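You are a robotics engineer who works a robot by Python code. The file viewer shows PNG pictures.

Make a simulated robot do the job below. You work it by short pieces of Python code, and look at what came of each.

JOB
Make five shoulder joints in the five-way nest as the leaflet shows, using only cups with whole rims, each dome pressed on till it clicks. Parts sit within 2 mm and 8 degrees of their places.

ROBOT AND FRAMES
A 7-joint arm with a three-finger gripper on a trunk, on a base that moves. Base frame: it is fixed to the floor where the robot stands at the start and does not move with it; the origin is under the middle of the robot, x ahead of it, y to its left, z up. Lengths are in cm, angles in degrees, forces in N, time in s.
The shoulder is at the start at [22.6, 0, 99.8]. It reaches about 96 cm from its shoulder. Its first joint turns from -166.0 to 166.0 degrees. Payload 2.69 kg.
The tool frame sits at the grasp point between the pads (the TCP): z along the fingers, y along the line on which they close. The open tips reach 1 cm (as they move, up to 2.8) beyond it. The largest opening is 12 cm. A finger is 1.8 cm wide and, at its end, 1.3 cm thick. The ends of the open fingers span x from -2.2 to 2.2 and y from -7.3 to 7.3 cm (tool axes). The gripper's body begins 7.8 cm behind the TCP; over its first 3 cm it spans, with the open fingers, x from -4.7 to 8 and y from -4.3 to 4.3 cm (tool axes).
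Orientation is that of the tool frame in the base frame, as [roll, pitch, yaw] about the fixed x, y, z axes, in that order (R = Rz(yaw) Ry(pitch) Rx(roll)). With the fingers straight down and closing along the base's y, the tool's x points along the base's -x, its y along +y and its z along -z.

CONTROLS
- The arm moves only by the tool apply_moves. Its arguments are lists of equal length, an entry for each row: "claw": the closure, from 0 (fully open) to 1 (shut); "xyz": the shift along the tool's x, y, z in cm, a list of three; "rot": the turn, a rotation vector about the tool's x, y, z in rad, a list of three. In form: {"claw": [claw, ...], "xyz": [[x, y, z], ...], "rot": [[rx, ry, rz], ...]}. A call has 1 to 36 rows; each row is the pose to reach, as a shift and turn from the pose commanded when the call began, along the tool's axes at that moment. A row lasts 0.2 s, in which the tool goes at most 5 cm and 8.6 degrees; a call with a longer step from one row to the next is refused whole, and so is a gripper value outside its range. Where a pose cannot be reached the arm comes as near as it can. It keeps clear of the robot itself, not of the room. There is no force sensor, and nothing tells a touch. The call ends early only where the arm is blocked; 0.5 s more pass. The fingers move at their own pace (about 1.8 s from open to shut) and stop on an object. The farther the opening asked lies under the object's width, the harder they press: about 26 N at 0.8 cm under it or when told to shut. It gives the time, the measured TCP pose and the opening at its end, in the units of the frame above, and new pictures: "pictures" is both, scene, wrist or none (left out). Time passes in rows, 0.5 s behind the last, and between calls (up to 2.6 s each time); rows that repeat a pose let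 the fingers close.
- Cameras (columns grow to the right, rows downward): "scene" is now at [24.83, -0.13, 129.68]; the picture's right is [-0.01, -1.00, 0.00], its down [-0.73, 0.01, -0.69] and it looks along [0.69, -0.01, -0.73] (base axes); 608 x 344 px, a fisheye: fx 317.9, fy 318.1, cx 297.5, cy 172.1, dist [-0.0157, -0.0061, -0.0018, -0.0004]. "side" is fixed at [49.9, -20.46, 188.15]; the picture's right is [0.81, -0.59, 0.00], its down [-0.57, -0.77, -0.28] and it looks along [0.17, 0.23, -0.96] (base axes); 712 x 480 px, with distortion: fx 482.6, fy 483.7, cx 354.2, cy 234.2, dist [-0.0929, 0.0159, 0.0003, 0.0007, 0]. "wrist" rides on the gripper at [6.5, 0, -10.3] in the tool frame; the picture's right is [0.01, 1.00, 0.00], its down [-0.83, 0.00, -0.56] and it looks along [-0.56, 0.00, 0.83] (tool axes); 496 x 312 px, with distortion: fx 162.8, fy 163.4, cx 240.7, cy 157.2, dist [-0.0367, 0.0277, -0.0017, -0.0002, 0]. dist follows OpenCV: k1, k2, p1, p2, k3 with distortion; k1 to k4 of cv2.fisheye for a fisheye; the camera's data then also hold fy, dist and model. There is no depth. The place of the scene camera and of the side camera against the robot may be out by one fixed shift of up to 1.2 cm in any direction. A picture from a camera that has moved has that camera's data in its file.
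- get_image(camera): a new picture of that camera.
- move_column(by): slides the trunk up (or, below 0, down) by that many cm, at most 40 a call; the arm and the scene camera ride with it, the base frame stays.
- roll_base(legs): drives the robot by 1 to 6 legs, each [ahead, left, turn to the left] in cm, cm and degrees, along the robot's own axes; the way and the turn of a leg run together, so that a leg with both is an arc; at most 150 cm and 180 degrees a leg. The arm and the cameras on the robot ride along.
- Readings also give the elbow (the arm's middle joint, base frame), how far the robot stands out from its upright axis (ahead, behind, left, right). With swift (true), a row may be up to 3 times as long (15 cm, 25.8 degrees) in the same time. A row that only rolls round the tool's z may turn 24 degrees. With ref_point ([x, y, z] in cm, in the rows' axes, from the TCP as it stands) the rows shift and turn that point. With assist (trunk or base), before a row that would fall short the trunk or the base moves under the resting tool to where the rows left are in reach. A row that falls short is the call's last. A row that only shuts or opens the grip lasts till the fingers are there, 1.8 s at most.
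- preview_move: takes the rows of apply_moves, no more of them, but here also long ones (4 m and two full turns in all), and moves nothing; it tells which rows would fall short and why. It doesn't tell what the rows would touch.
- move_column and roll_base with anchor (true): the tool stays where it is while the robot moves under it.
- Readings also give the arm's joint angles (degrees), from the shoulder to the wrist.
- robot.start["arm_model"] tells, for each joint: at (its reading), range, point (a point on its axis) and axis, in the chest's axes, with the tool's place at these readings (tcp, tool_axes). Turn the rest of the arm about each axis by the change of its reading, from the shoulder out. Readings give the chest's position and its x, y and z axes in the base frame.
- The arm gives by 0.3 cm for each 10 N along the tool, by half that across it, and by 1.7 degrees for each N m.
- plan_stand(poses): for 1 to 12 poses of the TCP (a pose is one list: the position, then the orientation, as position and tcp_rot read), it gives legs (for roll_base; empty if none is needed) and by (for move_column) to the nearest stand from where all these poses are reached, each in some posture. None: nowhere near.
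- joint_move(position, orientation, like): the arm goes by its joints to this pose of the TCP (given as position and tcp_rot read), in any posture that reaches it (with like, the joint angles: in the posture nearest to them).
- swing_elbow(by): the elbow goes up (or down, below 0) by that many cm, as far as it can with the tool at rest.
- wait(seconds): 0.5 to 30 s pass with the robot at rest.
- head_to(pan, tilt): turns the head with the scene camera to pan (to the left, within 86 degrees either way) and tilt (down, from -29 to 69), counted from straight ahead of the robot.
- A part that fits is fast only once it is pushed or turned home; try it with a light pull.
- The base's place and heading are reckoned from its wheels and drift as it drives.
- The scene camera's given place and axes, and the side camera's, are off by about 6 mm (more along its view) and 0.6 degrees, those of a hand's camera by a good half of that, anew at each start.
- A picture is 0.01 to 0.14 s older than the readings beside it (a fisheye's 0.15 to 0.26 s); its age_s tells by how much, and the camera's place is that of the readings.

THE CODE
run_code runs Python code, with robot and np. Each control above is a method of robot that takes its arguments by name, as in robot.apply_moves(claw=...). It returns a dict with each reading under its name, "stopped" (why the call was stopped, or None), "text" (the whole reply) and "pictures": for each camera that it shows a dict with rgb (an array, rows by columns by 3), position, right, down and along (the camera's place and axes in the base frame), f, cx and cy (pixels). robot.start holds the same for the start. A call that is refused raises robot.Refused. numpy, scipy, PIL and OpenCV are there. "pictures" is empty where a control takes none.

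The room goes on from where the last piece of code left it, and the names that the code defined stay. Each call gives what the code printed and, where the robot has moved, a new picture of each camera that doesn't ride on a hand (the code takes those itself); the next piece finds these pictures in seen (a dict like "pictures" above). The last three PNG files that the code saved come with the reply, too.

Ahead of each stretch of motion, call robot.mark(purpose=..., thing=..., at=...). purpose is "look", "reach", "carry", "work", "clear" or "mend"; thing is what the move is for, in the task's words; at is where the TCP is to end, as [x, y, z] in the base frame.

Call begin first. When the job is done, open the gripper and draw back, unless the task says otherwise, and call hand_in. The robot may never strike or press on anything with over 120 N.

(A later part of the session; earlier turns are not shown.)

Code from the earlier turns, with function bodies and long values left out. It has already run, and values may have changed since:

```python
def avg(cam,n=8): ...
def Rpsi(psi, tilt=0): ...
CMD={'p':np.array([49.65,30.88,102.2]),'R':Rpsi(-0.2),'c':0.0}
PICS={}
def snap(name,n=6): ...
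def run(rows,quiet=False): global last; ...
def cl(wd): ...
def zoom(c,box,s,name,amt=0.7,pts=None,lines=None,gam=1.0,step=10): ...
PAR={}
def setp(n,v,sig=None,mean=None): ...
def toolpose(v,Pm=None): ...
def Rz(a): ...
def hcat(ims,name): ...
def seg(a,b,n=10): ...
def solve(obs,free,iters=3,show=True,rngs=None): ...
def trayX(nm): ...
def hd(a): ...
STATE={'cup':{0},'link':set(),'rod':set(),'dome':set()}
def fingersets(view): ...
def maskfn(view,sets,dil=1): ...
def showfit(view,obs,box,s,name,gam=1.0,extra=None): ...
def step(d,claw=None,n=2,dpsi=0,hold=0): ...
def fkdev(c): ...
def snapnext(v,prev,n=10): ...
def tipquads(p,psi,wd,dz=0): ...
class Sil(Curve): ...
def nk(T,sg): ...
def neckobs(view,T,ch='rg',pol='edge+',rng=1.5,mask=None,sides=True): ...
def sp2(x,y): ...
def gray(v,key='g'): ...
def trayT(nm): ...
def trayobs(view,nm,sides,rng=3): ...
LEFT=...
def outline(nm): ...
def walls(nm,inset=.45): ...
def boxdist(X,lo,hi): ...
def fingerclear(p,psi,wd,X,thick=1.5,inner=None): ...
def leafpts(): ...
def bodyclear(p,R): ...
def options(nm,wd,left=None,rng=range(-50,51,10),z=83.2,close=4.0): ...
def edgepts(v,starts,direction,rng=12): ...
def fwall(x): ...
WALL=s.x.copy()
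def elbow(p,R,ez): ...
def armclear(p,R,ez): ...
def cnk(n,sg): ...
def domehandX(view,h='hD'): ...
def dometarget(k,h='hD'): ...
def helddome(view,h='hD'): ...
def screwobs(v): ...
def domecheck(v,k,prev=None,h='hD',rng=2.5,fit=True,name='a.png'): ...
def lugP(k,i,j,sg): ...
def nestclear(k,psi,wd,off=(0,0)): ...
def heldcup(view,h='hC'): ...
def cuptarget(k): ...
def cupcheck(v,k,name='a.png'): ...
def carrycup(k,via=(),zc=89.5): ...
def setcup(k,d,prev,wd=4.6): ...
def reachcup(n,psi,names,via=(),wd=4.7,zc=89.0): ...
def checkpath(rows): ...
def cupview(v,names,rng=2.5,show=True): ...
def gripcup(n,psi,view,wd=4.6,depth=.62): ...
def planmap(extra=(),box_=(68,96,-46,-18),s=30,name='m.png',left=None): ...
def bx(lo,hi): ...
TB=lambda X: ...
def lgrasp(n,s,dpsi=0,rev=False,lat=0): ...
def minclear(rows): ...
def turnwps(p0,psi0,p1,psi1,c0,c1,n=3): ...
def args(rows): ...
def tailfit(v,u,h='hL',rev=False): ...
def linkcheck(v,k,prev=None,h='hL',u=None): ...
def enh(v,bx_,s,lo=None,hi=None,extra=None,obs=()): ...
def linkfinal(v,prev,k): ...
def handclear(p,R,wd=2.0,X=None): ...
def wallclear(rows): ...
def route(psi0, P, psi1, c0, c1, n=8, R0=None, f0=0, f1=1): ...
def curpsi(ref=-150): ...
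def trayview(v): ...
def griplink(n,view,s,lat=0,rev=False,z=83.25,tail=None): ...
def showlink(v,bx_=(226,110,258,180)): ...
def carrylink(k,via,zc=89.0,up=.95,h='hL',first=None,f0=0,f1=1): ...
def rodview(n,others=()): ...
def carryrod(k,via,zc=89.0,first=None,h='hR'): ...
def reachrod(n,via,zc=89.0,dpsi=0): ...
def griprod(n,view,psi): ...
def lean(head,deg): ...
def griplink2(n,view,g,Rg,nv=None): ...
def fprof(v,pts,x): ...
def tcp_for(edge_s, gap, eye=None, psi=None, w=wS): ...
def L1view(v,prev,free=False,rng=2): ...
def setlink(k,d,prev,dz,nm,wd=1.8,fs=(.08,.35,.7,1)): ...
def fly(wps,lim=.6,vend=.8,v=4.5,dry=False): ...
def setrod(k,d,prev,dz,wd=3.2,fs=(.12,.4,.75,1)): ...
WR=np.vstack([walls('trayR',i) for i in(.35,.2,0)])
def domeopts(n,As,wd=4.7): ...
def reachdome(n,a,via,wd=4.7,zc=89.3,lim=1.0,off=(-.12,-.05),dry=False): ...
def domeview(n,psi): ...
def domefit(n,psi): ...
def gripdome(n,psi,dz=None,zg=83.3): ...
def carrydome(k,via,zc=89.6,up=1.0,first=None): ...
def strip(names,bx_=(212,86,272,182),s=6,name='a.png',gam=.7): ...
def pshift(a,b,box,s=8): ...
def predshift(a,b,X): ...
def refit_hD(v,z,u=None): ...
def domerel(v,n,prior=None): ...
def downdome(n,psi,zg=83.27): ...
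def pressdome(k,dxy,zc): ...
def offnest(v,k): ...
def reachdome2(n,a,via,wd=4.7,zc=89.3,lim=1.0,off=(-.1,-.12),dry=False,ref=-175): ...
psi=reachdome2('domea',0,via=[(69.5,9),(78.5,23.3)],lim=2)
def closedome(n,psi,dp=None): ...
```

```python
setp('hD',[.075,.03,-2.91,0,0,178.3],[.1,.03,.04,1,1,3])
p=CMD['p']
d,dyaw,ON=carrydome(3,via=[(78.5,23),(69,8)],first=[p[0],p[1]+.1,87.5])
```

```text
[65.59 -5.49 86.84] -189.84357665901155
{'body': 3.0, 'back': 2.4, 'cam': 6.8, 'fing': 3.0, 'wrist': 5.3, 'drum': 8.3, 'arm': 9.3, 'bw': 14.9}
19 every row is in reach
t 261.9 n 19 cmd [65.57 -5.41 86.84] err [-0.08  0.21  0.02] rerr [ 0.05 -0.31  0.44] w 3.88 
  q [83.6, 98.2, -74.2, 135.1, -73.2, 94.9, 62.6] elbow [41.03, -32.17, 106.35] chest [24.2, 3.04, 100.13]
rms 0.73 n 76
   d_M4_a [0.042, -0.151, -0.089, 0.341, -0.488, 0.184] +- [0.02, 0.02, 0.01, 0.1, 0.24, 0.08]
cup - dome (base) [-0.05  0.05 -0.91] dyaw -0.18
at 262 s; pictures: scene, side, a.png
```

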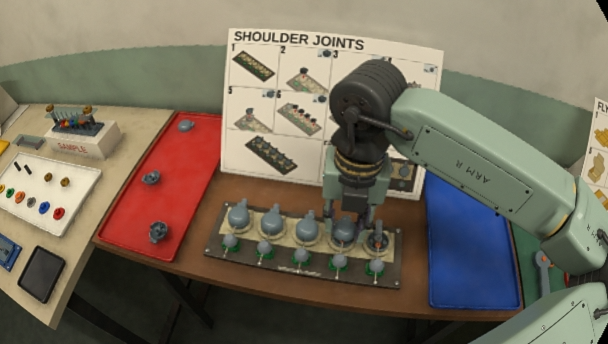

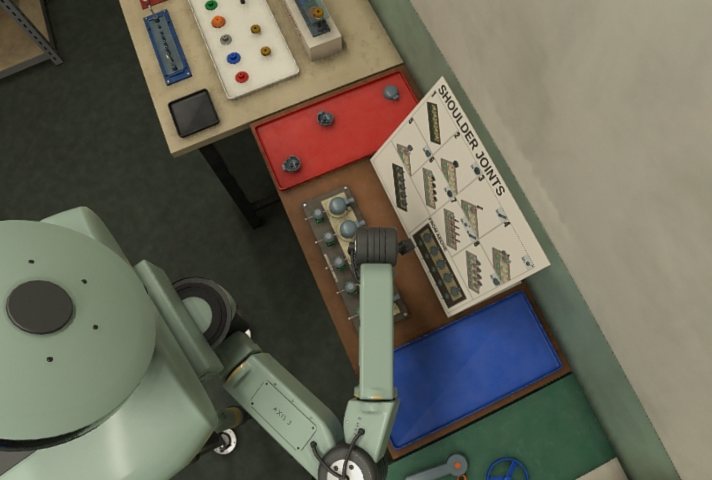

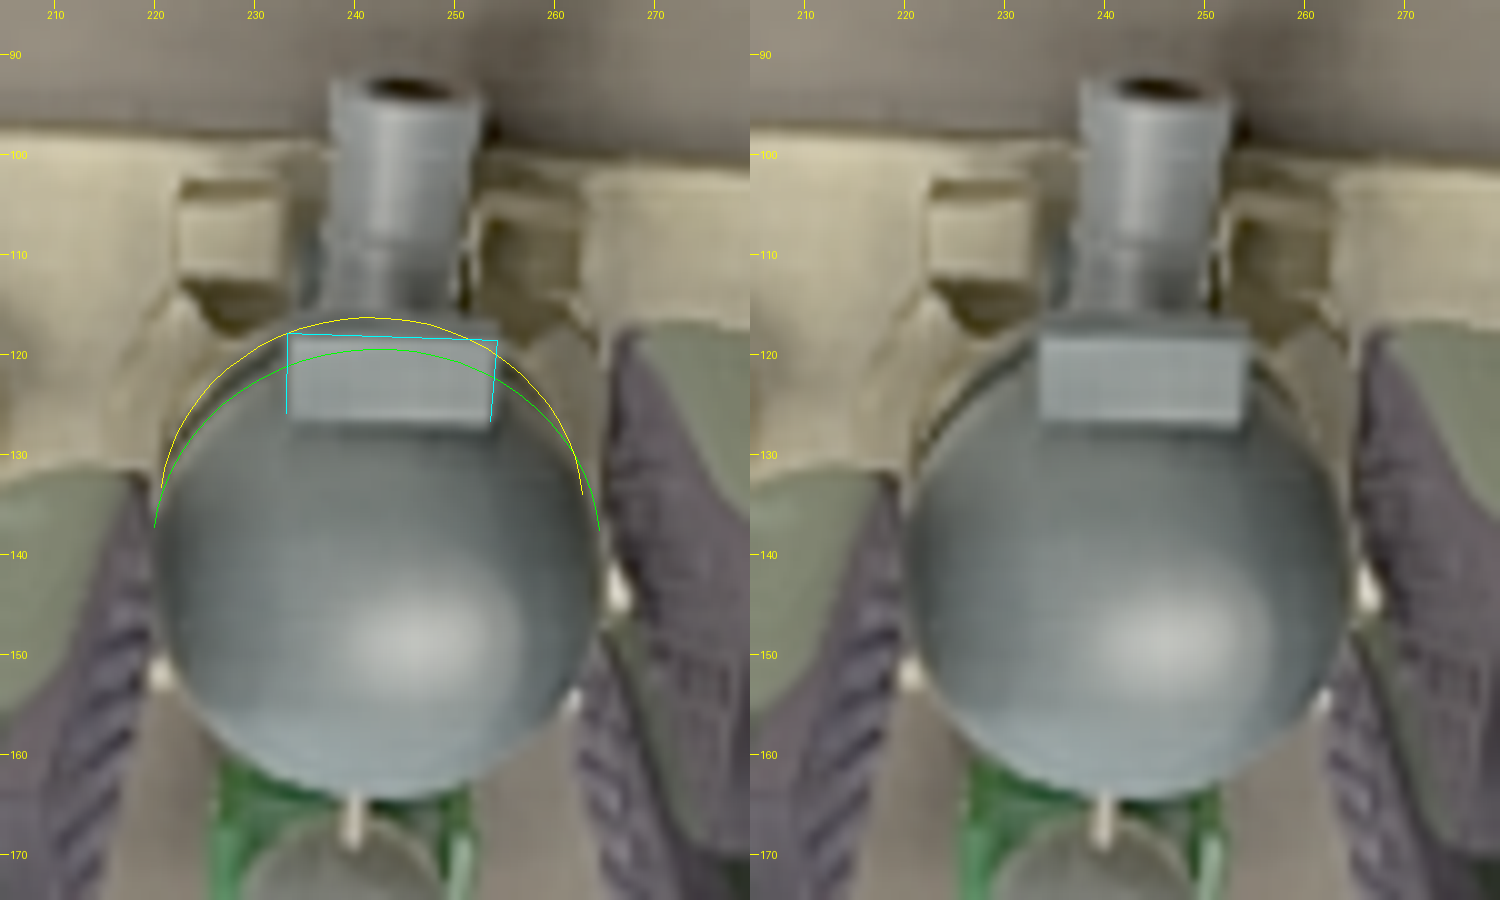

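```python
step([-.04,0.03,-.66],n=3)
d,dy,ON=domecheck('M4_b',3,'M4_a'); print(toolpose('M4_b')[0],fkdev(PICS['M4_b']))
```

```text
t 263.0 n 3 cmd [65.53 -5.38 86.18] err [ 0.09  0.03 -0.07] rerr [ 0.05 -0.31  0.44] w 3.88 
  q [83.5, 97.4, -74.8, 135.5, -74.1, 95.0, 62.9] elbow [41.27, -32.14, 105.27] chest [24.07, 3.07, 99.93]
rms 0.6 n 72
   d_M4_b [0.025, -0.136, -0.139, 0.325, -0.44, 0.26] +- [0.01, 0.01, 0.01, 0.08, 0.11, 0.06]
cup - dome (base) [ 0.01  0.01 -0.2 ] dyaw -0.26
[65.56 -5.52 86.04] [-0.02  0.22 -0.    0.05 -0.25  0.65]
at 263 s; pictures: scene, side, a.png
```

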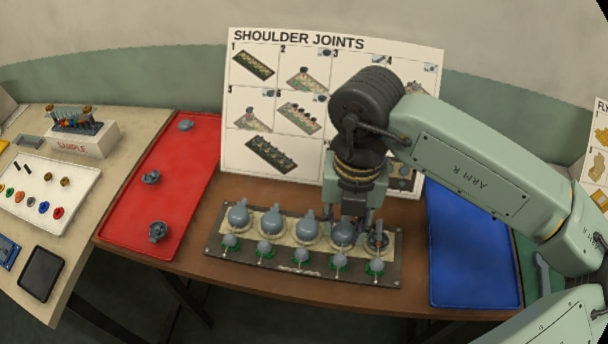

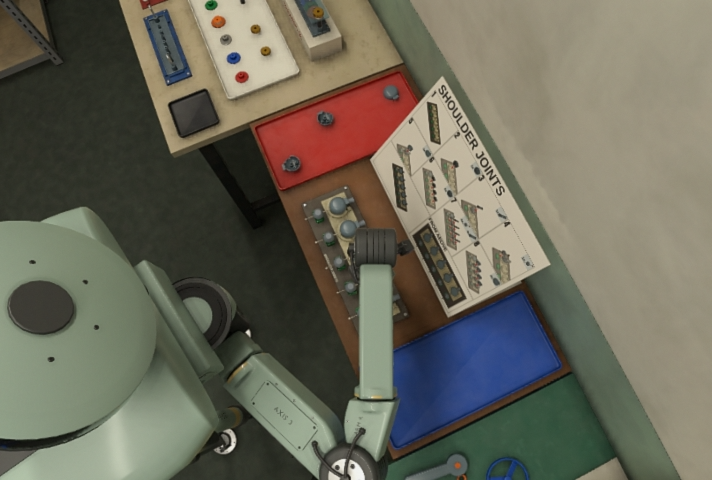

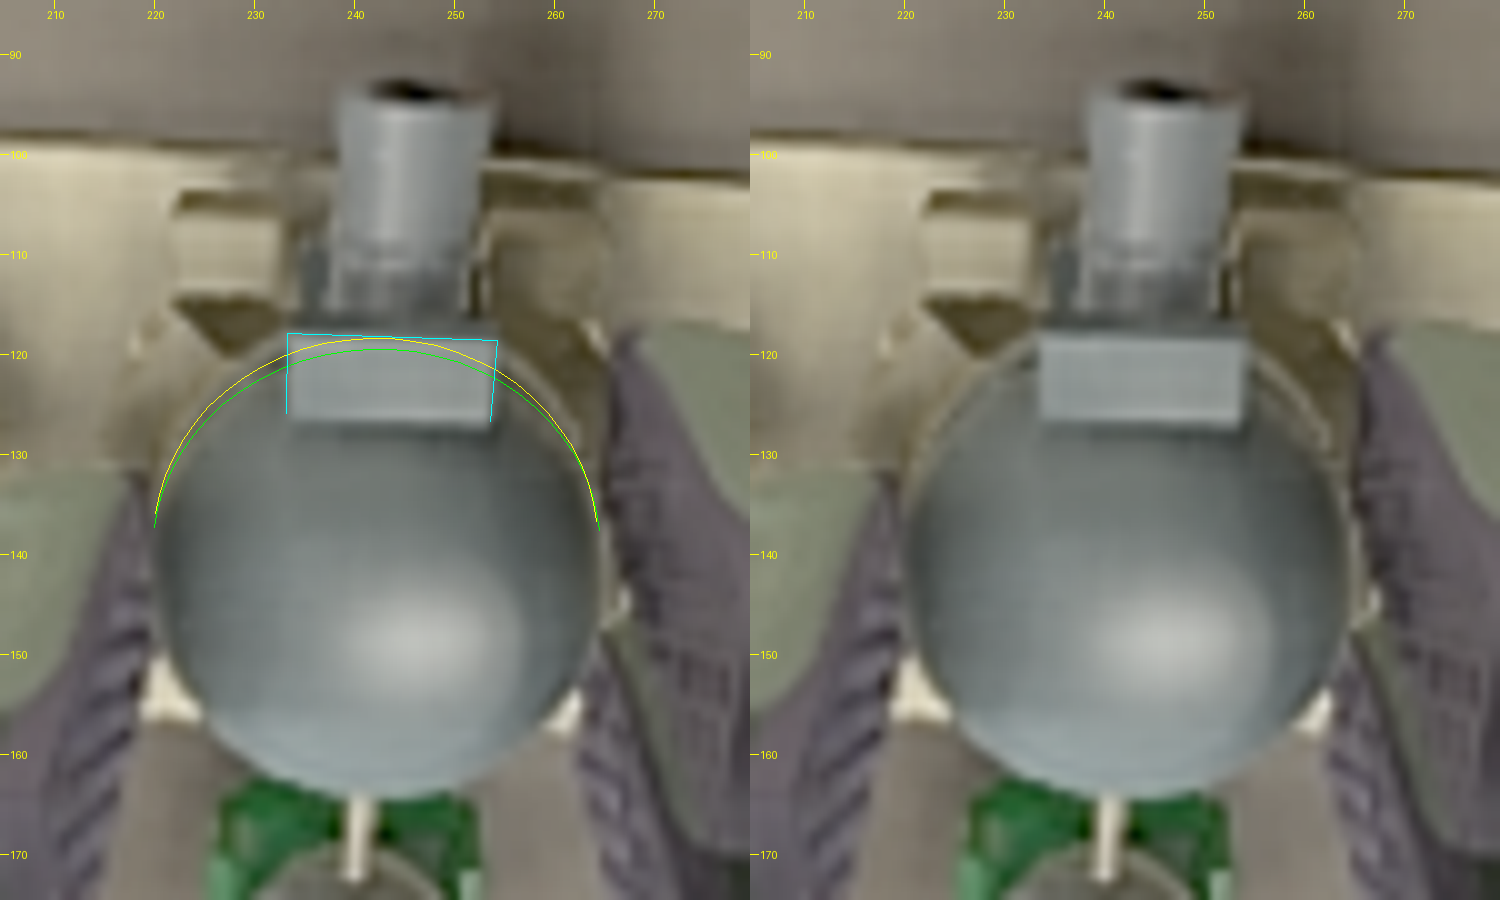

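```python
pressdome(3,[0,0],85.48)
d,dy,ON=domecheck('M4_c',3,'M4_b'); print(toolpose('M4_c')[0],fkdev(PICS['M4_c'])); strip(['M4_a','M4_b','M4_c'],(214,86,274,140),s=10,name='b.png',gam=.55)
```

```text
t 264.0 n 4 cmd [65.53 -5.38 85.48] err [-0.05  0.12  0.35] rerr [ 0.13 -0.43  0.34] w 3.88 
  q [83.6, 97.2, -75.2, 135.6, -74.6, 94.8, 63.0] elbow [41.48, -32.37, 105.24] chest [24.03, 3.07, 99.95]
rms 0.6 n 79
   d_M4_c [0.009, -0.142, 0.291, 0.328, -0.551, 0.217] +- [0.01, 0.01, 0.01, 0.07, 0.11, 0.06]
cup - dome (base) [0.02 0.02 0.07] dyaw -0.21
[65.54 -5.52 85.77] [ 0.02  0.16  0.45  0.04 -0.34  0.45]
at 264 s; pictures: scene, side, a.png, b.png
```

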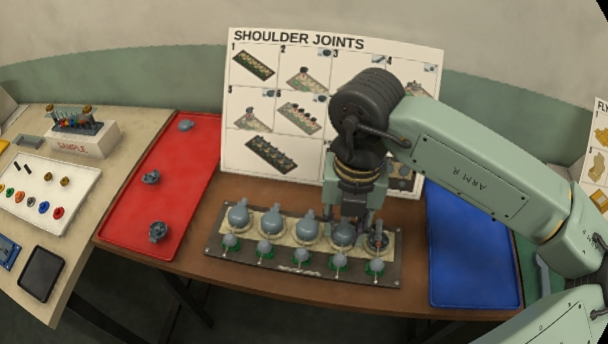

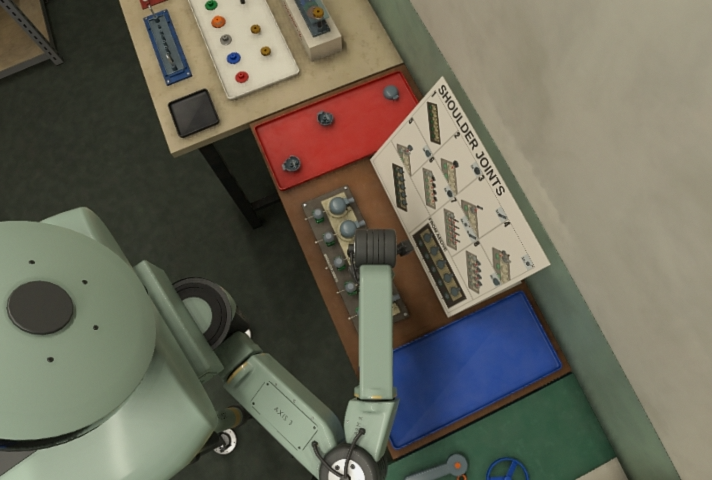

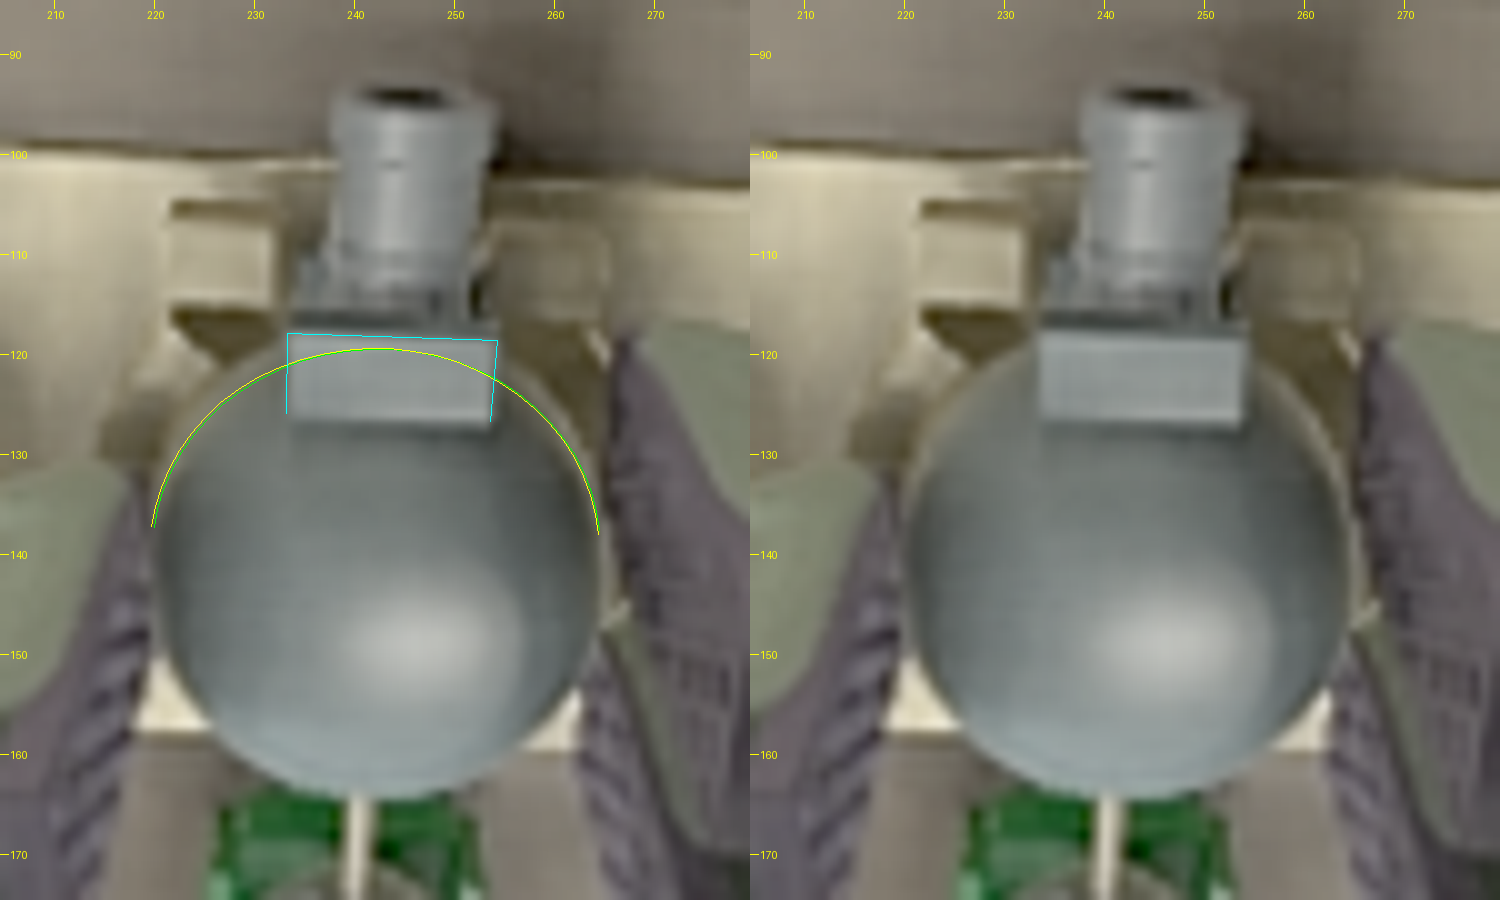

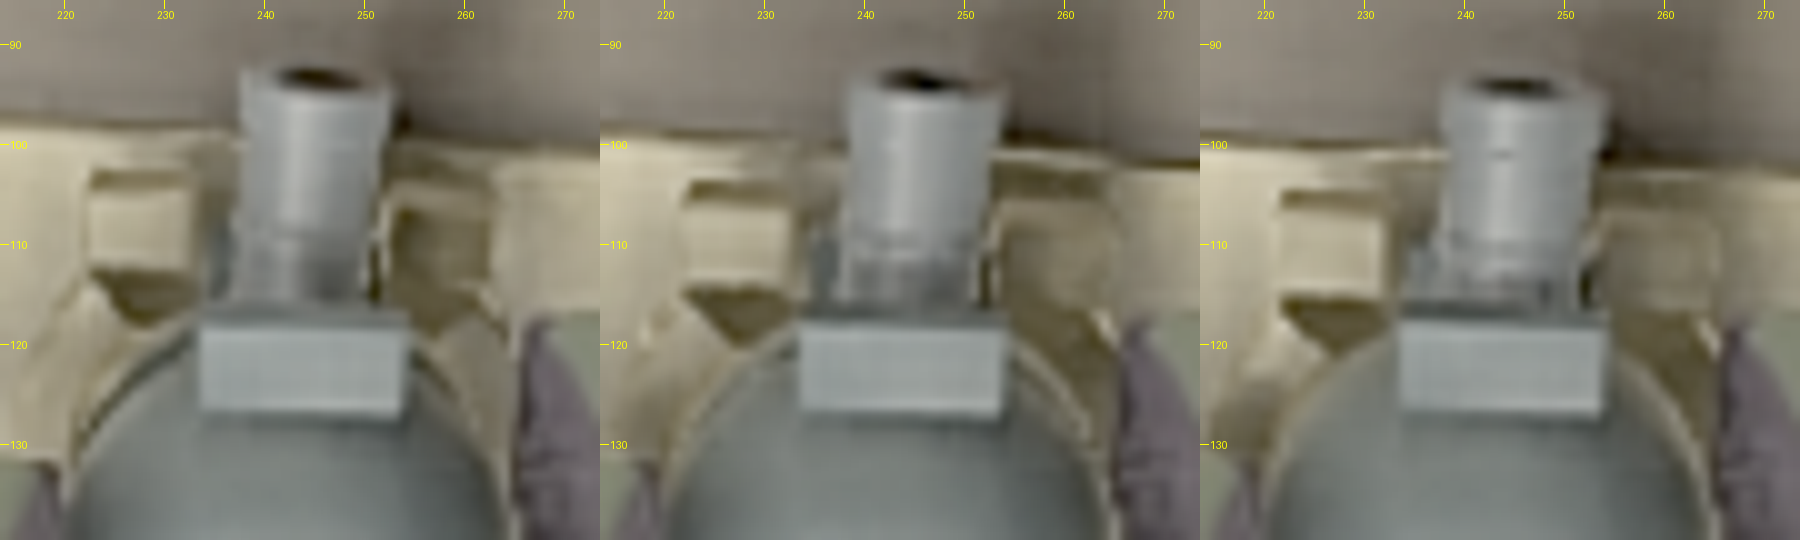

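```python
robot.mark(purpose='work',thing='light pull to try dome 4',at=[65.55,-5.5,86.25])
step([0,0.02,.88],n=2)
d,dy,ON=domecheck('M4_d',3,'M4_b'); print(toolpose('M4_d')[0],offnest('M4_d',3)); pair=('M4_c','M4_d')
print('tail',pshift(*pair,(239,90,252,102)),'neck',pshift(*pair,(234,116,254,131)),'nest',pshift(*pair,(214,95,234,112)))
strip(['M4_b','M4_c','M4_d'],(214,86,274,140),s=10,name='b.png',gam=.55)
```

```text
t 264.6 n 2 cmd [65.53 -5.36 86.36] err [ 0.1   0.01 -0.05] rerr [ 0.13 -0.43  0.34] w 3.88 
  q [83.4, 97.6, -74.5, 135.3, -73.9, 95.0, 63.1] elbow [41.52, -32.02, 105.5] chest [24.06, 3.07, 99.92]
rms 0.64 n 77
   d_M4_d [0.07, -0.069, -0.123, 0.34, -0.624, 0.151] +- [0.01, 0.01, 0.01, 0.08, 0.11, 0.06]
cup - dome (base) [-0.04 -0.08 -0.4 ] dyaw -0.15
[65.6  -5.43 86.24] [-0.03 -0.   83.33]
tail [1.  0.1 0. ] neck [ 1.  -0.1  0. ] nest [ 0.99  1.7  -0.8 ]
at 265 s; pictures: scene, side, a.png, b.png
```

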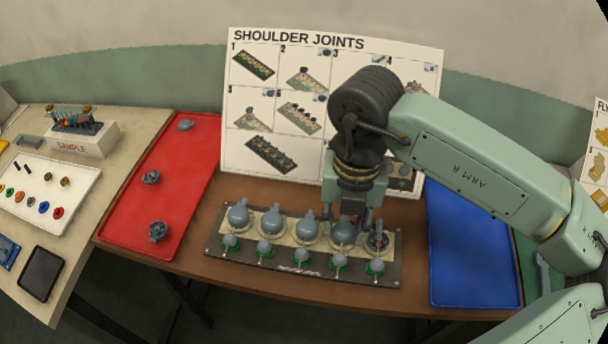

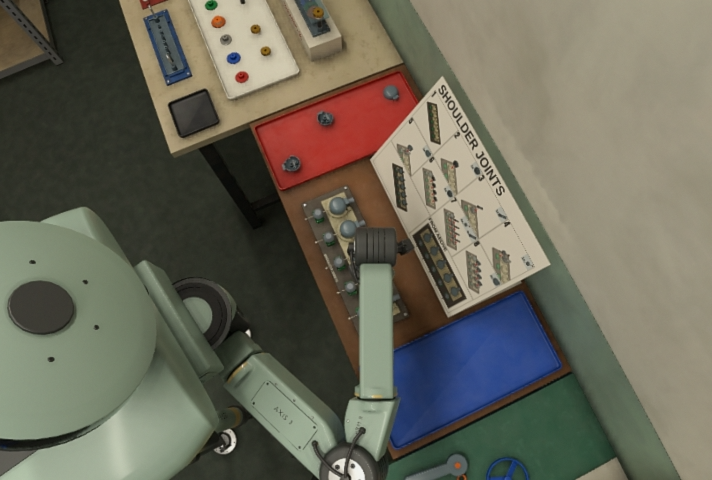

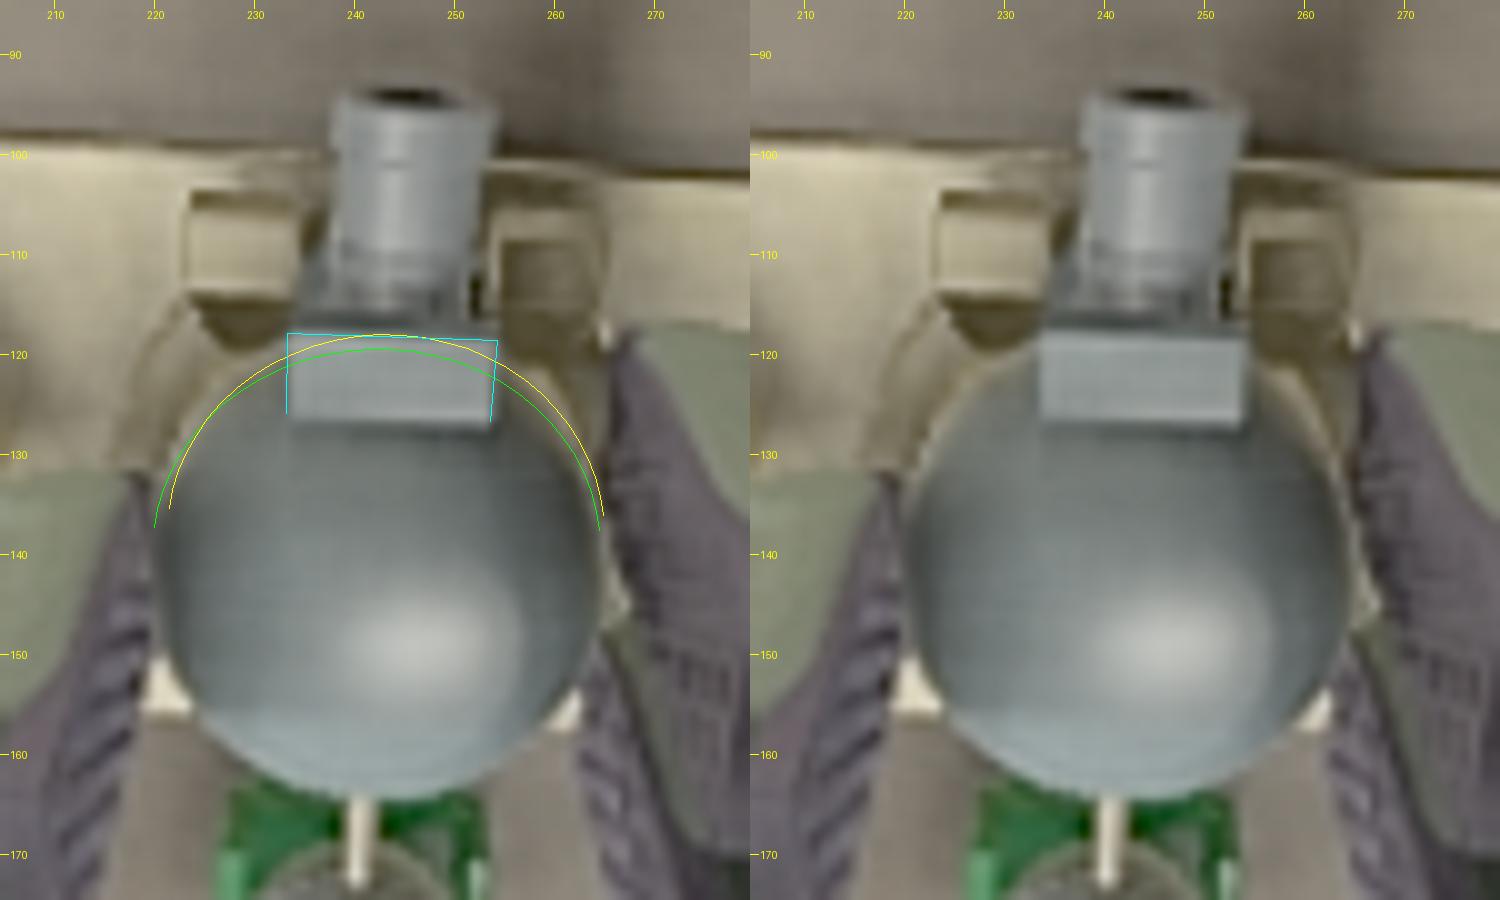

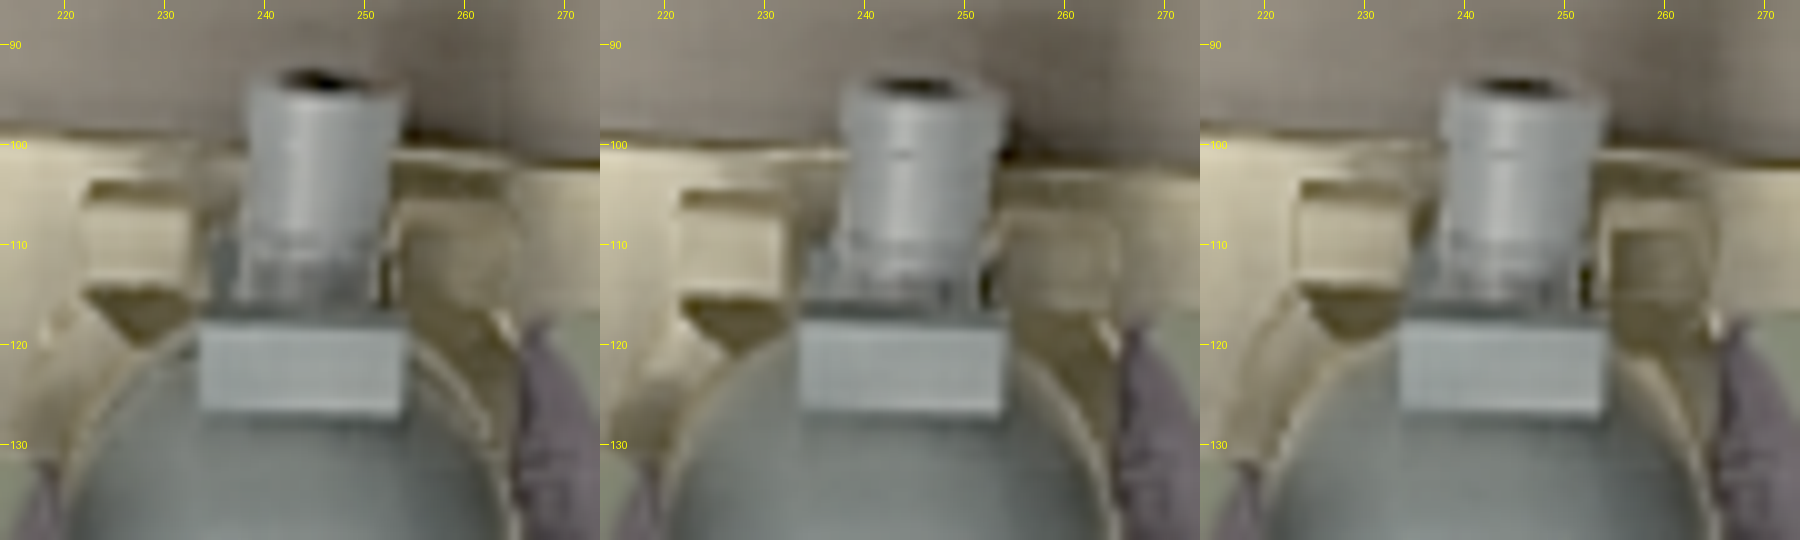

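```python
robot.mark(purpose='work',thing='set joint 4 back in its pocket',at=[65.6,-5.45,85.8])
step([.04,.02,-.48],n=2)
d,dy,ON=domecheck('M4_e',3,'M4_d'); e=offnest('M4_e',3); print(toolpose('M4_e')[0],e)
if np.hypot(*e[:2])<.1 and e[2]<82.97:
    robot.mark(purpose='clear',thing='joint 4',at=[65.6,-5.45,85.8]); run([(CMD['p'].copy(),CMD['R'].copy(),cl(4.7))]); STATE['dome'].add(3)
    snapnext('M4_f','M4_e'); pair=('M4_e','M4_f')
    print('tail',pshift(*pair,(239,90,252,102)),'neck',pshift(*pair,(234,116,254,131)),'nest',pshift(*pair,(214,95,234,112)))
    strip(['M4_e','M4_f'],(190,80,300,200),s=7,name='b.png')
```

```text
t 265.4 n 2 cmd [65.57 -5.34 85.88] err [ 0.02  0.   -0.12] rerr [ 0.05 -0.31  0.34] w 3.88 
  q [83.5, 97.3, -75.2, 135.5, -74.5, 94.8, 63.0] elbow [41.41, -32.26, 105.3] chest [24.06, 3.06, 99.93]
rms 0.74 n 74
   d_M4_e [0.022, -0.169, -0.099, 0.249, -0.494, 0.255] +- [0.01, 0.01, 0.01, 0.07, 0.11, 0.06]
cup - dome (base) [-0.03  0.01  0.06] dyaw -0.25
[65.59 -5.51 85.78] [-0.04 -0.09 82.87]
t 265.9 n 1 cmd [65.57 -5.34 85.88] err [ 0.01  0.02 -0.13] rerr [-0.07 -0.39 -0.16] w 4.66 
  q [83.5, 97.4, -75.2, 135.5, -74.5, 94.7, 63.5] elbow [41.41, -32.26, 105.3] chest [24.07, 3.07, 99.93]
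tail [ 1.  -0.2  0. ] neck [0.99 0.1  0.1 ] nest [ 1.  -0.1  0. ]
at 266 s; pictures: scene, side, a.png, b.png
```

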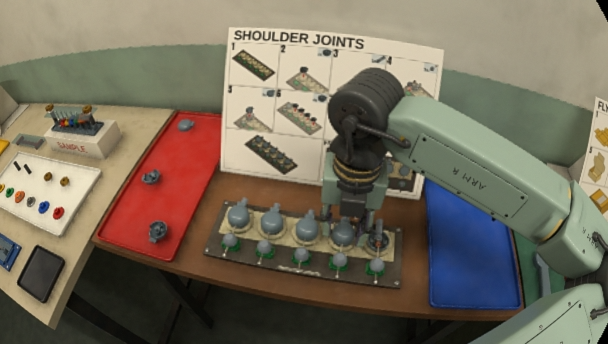

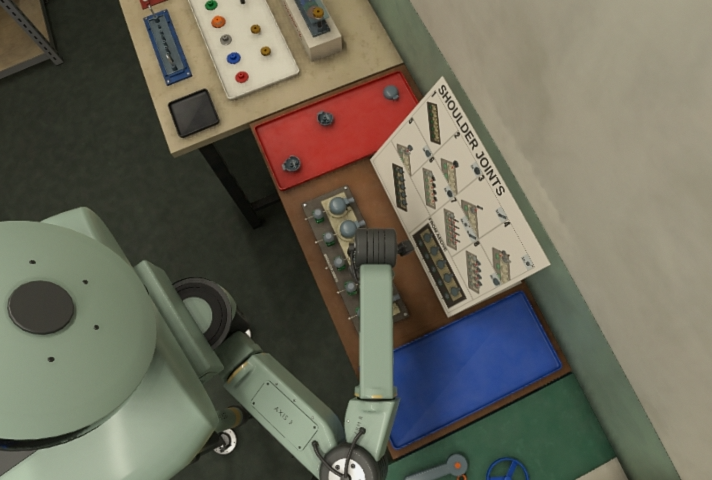

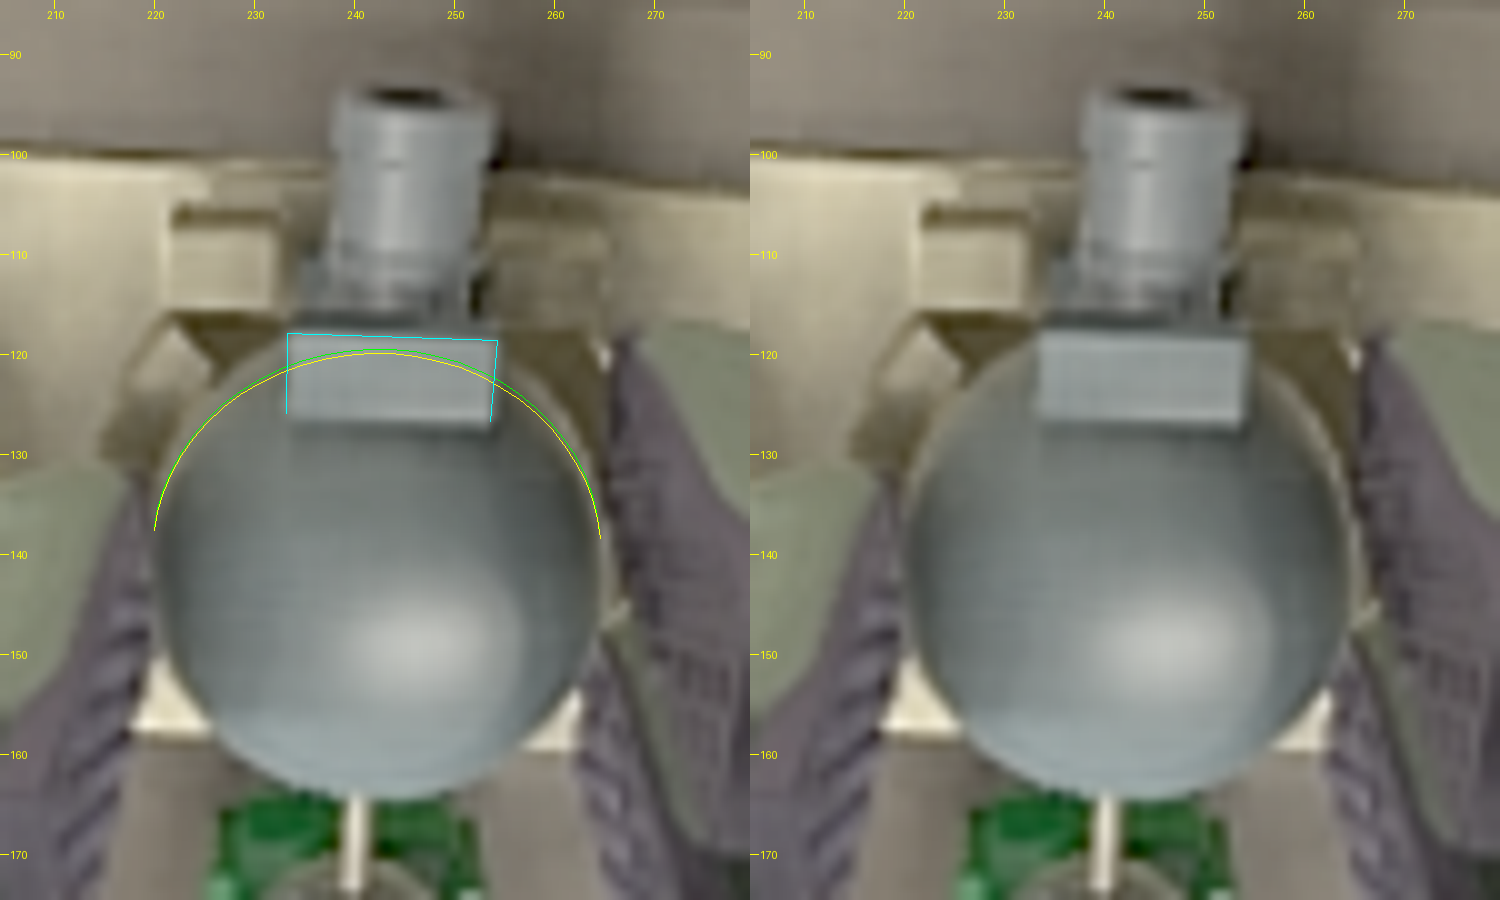

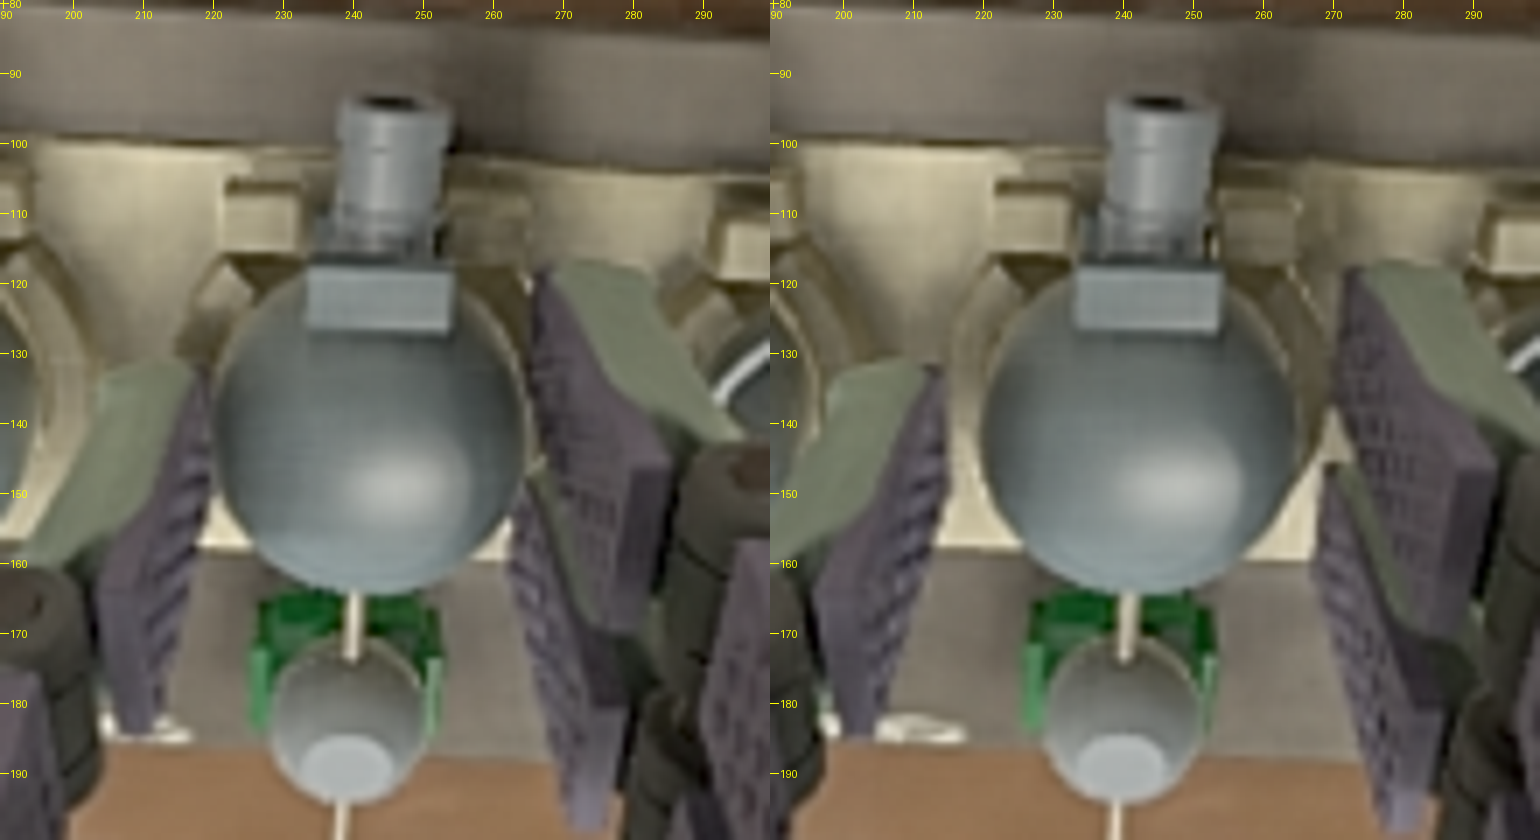

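```python
print([ (j['range']) for j in robot.start['arm_model']['joints']] if 'joints' in robot.start['arm_model'] else robot.start['arm_model'].keys())
for via in ([(69,10),(80,29),(92,31.5)],[(68.5,10),(79,30),(92,32.5)]):
    rows=reachdome2('domee',0,via=via,dry=True)
r=robot.preview_move(**args(rows[:36])); print({k:v for k,v in r.items() if k!='pictures'})
```

```text
dict_keys(['at', 'range', 'point', 'axis', 'slides', 'tcp', 'tool_axes'])
{'body': 11.5, 'back': 14.2, 'cam': 6.1, 'fing': 8.1, 'wrist': 11.0, 'drum': 9.8, 'arm': 7.2, 'bw': 3.4}
19 every row is in reach
{'body': 11.6, 'back': 14.5, 'cam': 6.3, 'fing': 9.2, 'wrist': 11.1, 'drum': 9.8, 'arm': 7.2, 'bw': 3.4}
19 every row is in reach
{'stopped': None, 'text': 'every row is in reach', 'every row is in reach': ''}
at 266 s; pictures: scene, side
```

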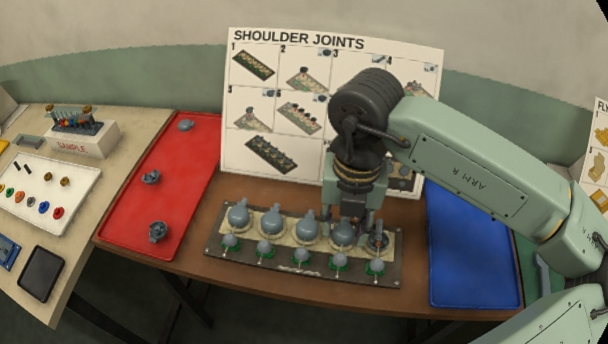

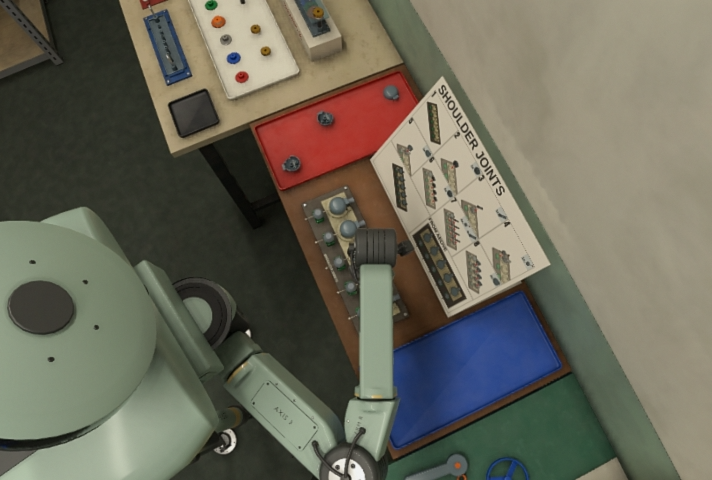

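```python
print(WALL,PAR['tsz']); n_=hd(WALL[0]); t_=hd(WALL[0]+90)
ex=[np.array([n_*WALL[1]+t_*s+[0,0,z] for s in np.linspace(20,80,40)]) for z in (79.5,100,)]
ex+=[trayT('trayR')(PAR,seg([PAR['tsz'][0],-10,PAR['tsz'][2]],[PAR['tsz'][0],10,PAR['tsz'][2]],20))]
hcat([showfit('domea_h',[],(250,100,496,312),3,None,gam=.7,extra=ex),showfit('domed_h',[],(250,0,496,212),3,None,gam=.7,extra=ex)],'a.png')
c=avg('side',6); PICS['side_now']=c
print([k for k in PICS if 'side' in k.lower() or 'scene' in k.lower()])
```

```text
[-12.11  98.42  99.97] [20.63  9.6  81.1 ]
['side_now']
at 266 s; pictures: a.png
```

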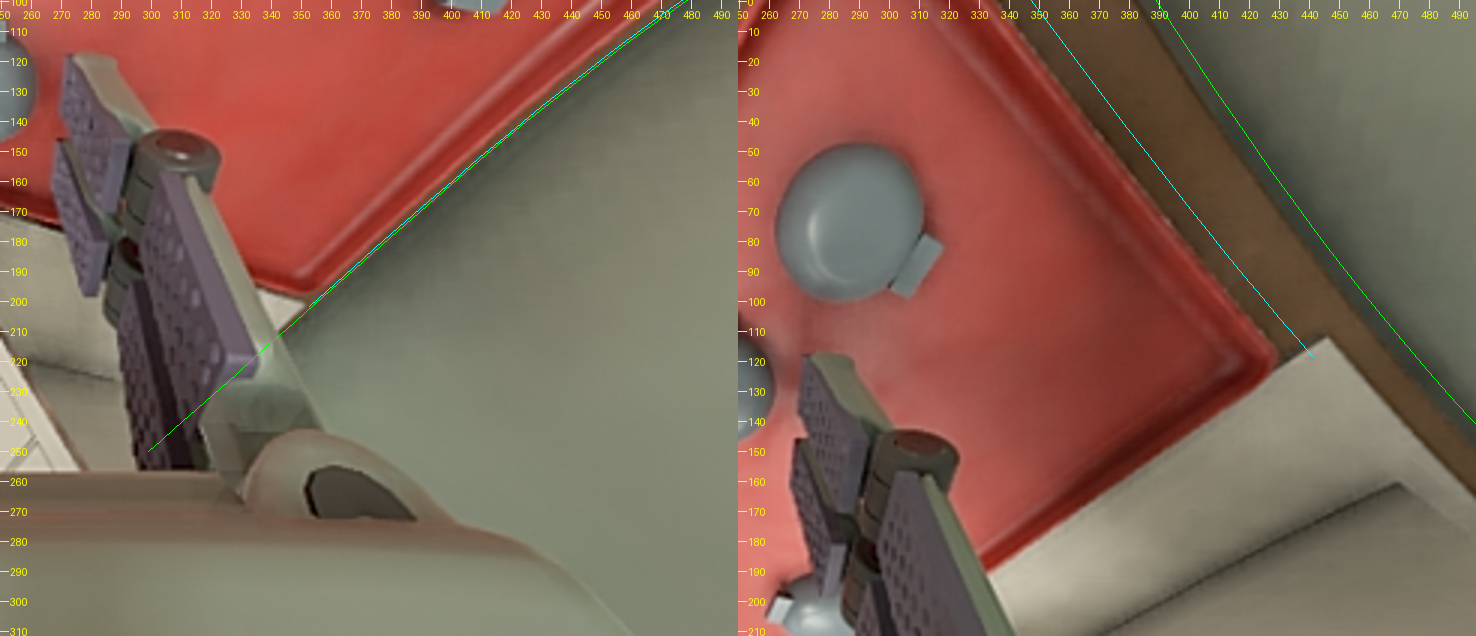

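```python
T=trayT('trayR'); 
ex=[T(PAR,seg([x,-9,z],[x,9,z],20)) for x,z in ((19.9,81.1),(19.6,81.1),(19.3,80.32))]
n='domee'; psi=PAR[n][2]-180
hcat([showfit('domed_h',[],(250,0,440,140),6,None,gam=.6,extra=ex+tipquads(np.r_[PAR[n][:2],83.3],psi,4.7)),showfit('domed_h',[],(250,0,440,140),6,None,gam=.6)],'a.png')
print(Rz(PAR['trayR'][2]).T@np.r_[PAR[n][:2]-PAR['trayR'][:2],0]); print((WR[:,:2]-PAR['trayR'][:2])@Rz(PAR['trayR'][2])[:2,:2].max(0) if False else ((WR[:,:2]-PAR['trayR'][:2])@Rz(PAR['trayR'][2])[:2,:2]).max(0))
```

```text
[15.01  4.45  0.  ]
[20.63  9.6 ]
at 266 s; pictures: none, as the robot has not moved
```

```python
im=showfit('domed_h',[],(250,0,440,140),8,'c.png',gam=.6,extra=ex+tipquads(np.r_[PAR[n][:2],83.3],psi,4.7))
```

```text
at 266 s; pictures: c.png
```

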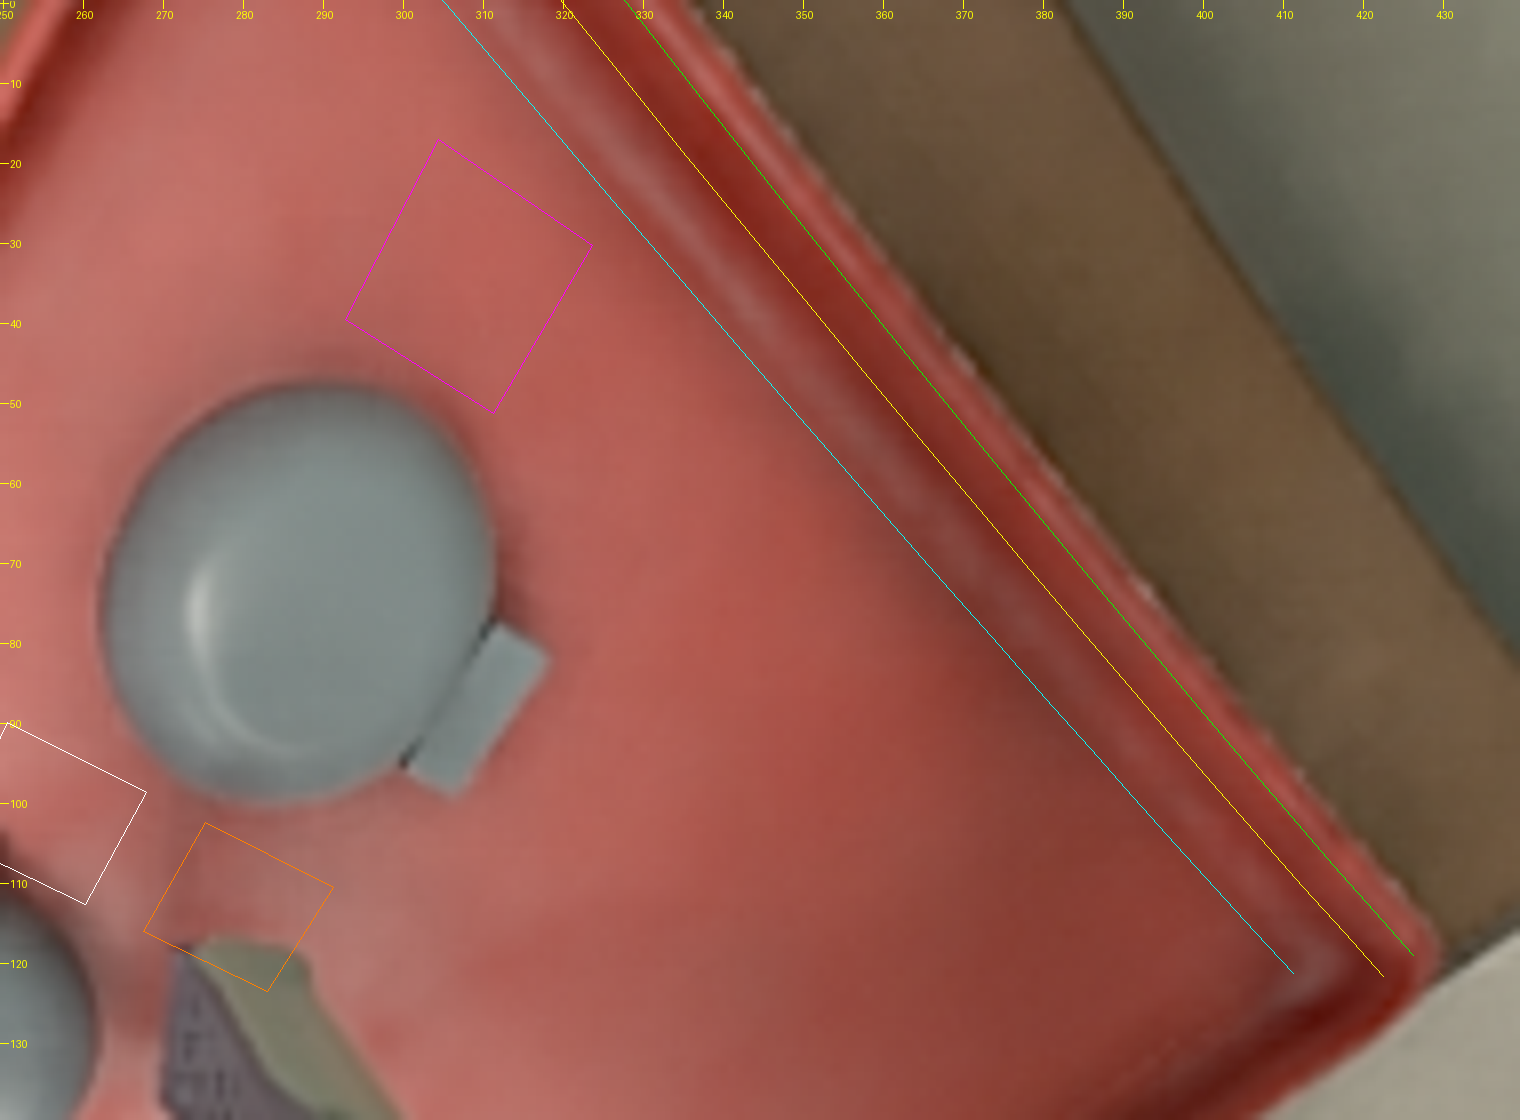

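```python
psi=reachdome2('domee',0,via=[(69,10),(80,28.5),(92,31.3)],lim=2,off=(-.15,-.1))
```

```text
{'body': 11.4, 'back': 14.1, 'cam': 6.0, 'fing': 8.0, 'wrist': 11.0, 'drum': 9.8, 'arm': 7.2, 'bw': 3.4}
19 every row is in reach
t 270.2 n 19 cmd [98.95 30.51 85.7 ] err [0.16 0.1  0.01] rerr [ 0.19 -0.31  0.04] w 4.66 
  q [-7.2, 100.8, -99.7, 32.4, -76.1, 93.8, 130.9] elbow [68.94, 10.82, 106.08] chest [24.07, 3.07, 99.95]
rms 0.7 n 40
   d_domee_h [0.169, 0.048, 0.356, -0.116, -0.074, 0.153] +- [0.02, 0.03, 0.04, 0.25, 0.25, 0.25]
rms 0.82 n 55
   d_domee_h [0.166, 0.102, 0.227, -0.095, -0.071, 0.153] +- [0.01, 0.01, 0.01, 0.1, 0.1, 0.1]
   domee [99.104, 30.612, -92.436] +- [0.0, 0.0, 0.36]
dome-TCP [-0.02 -0.  ] tool [-0.    0.02  0.  ] z 85.93
at 270 s; pictures: scene, side, a.png
```

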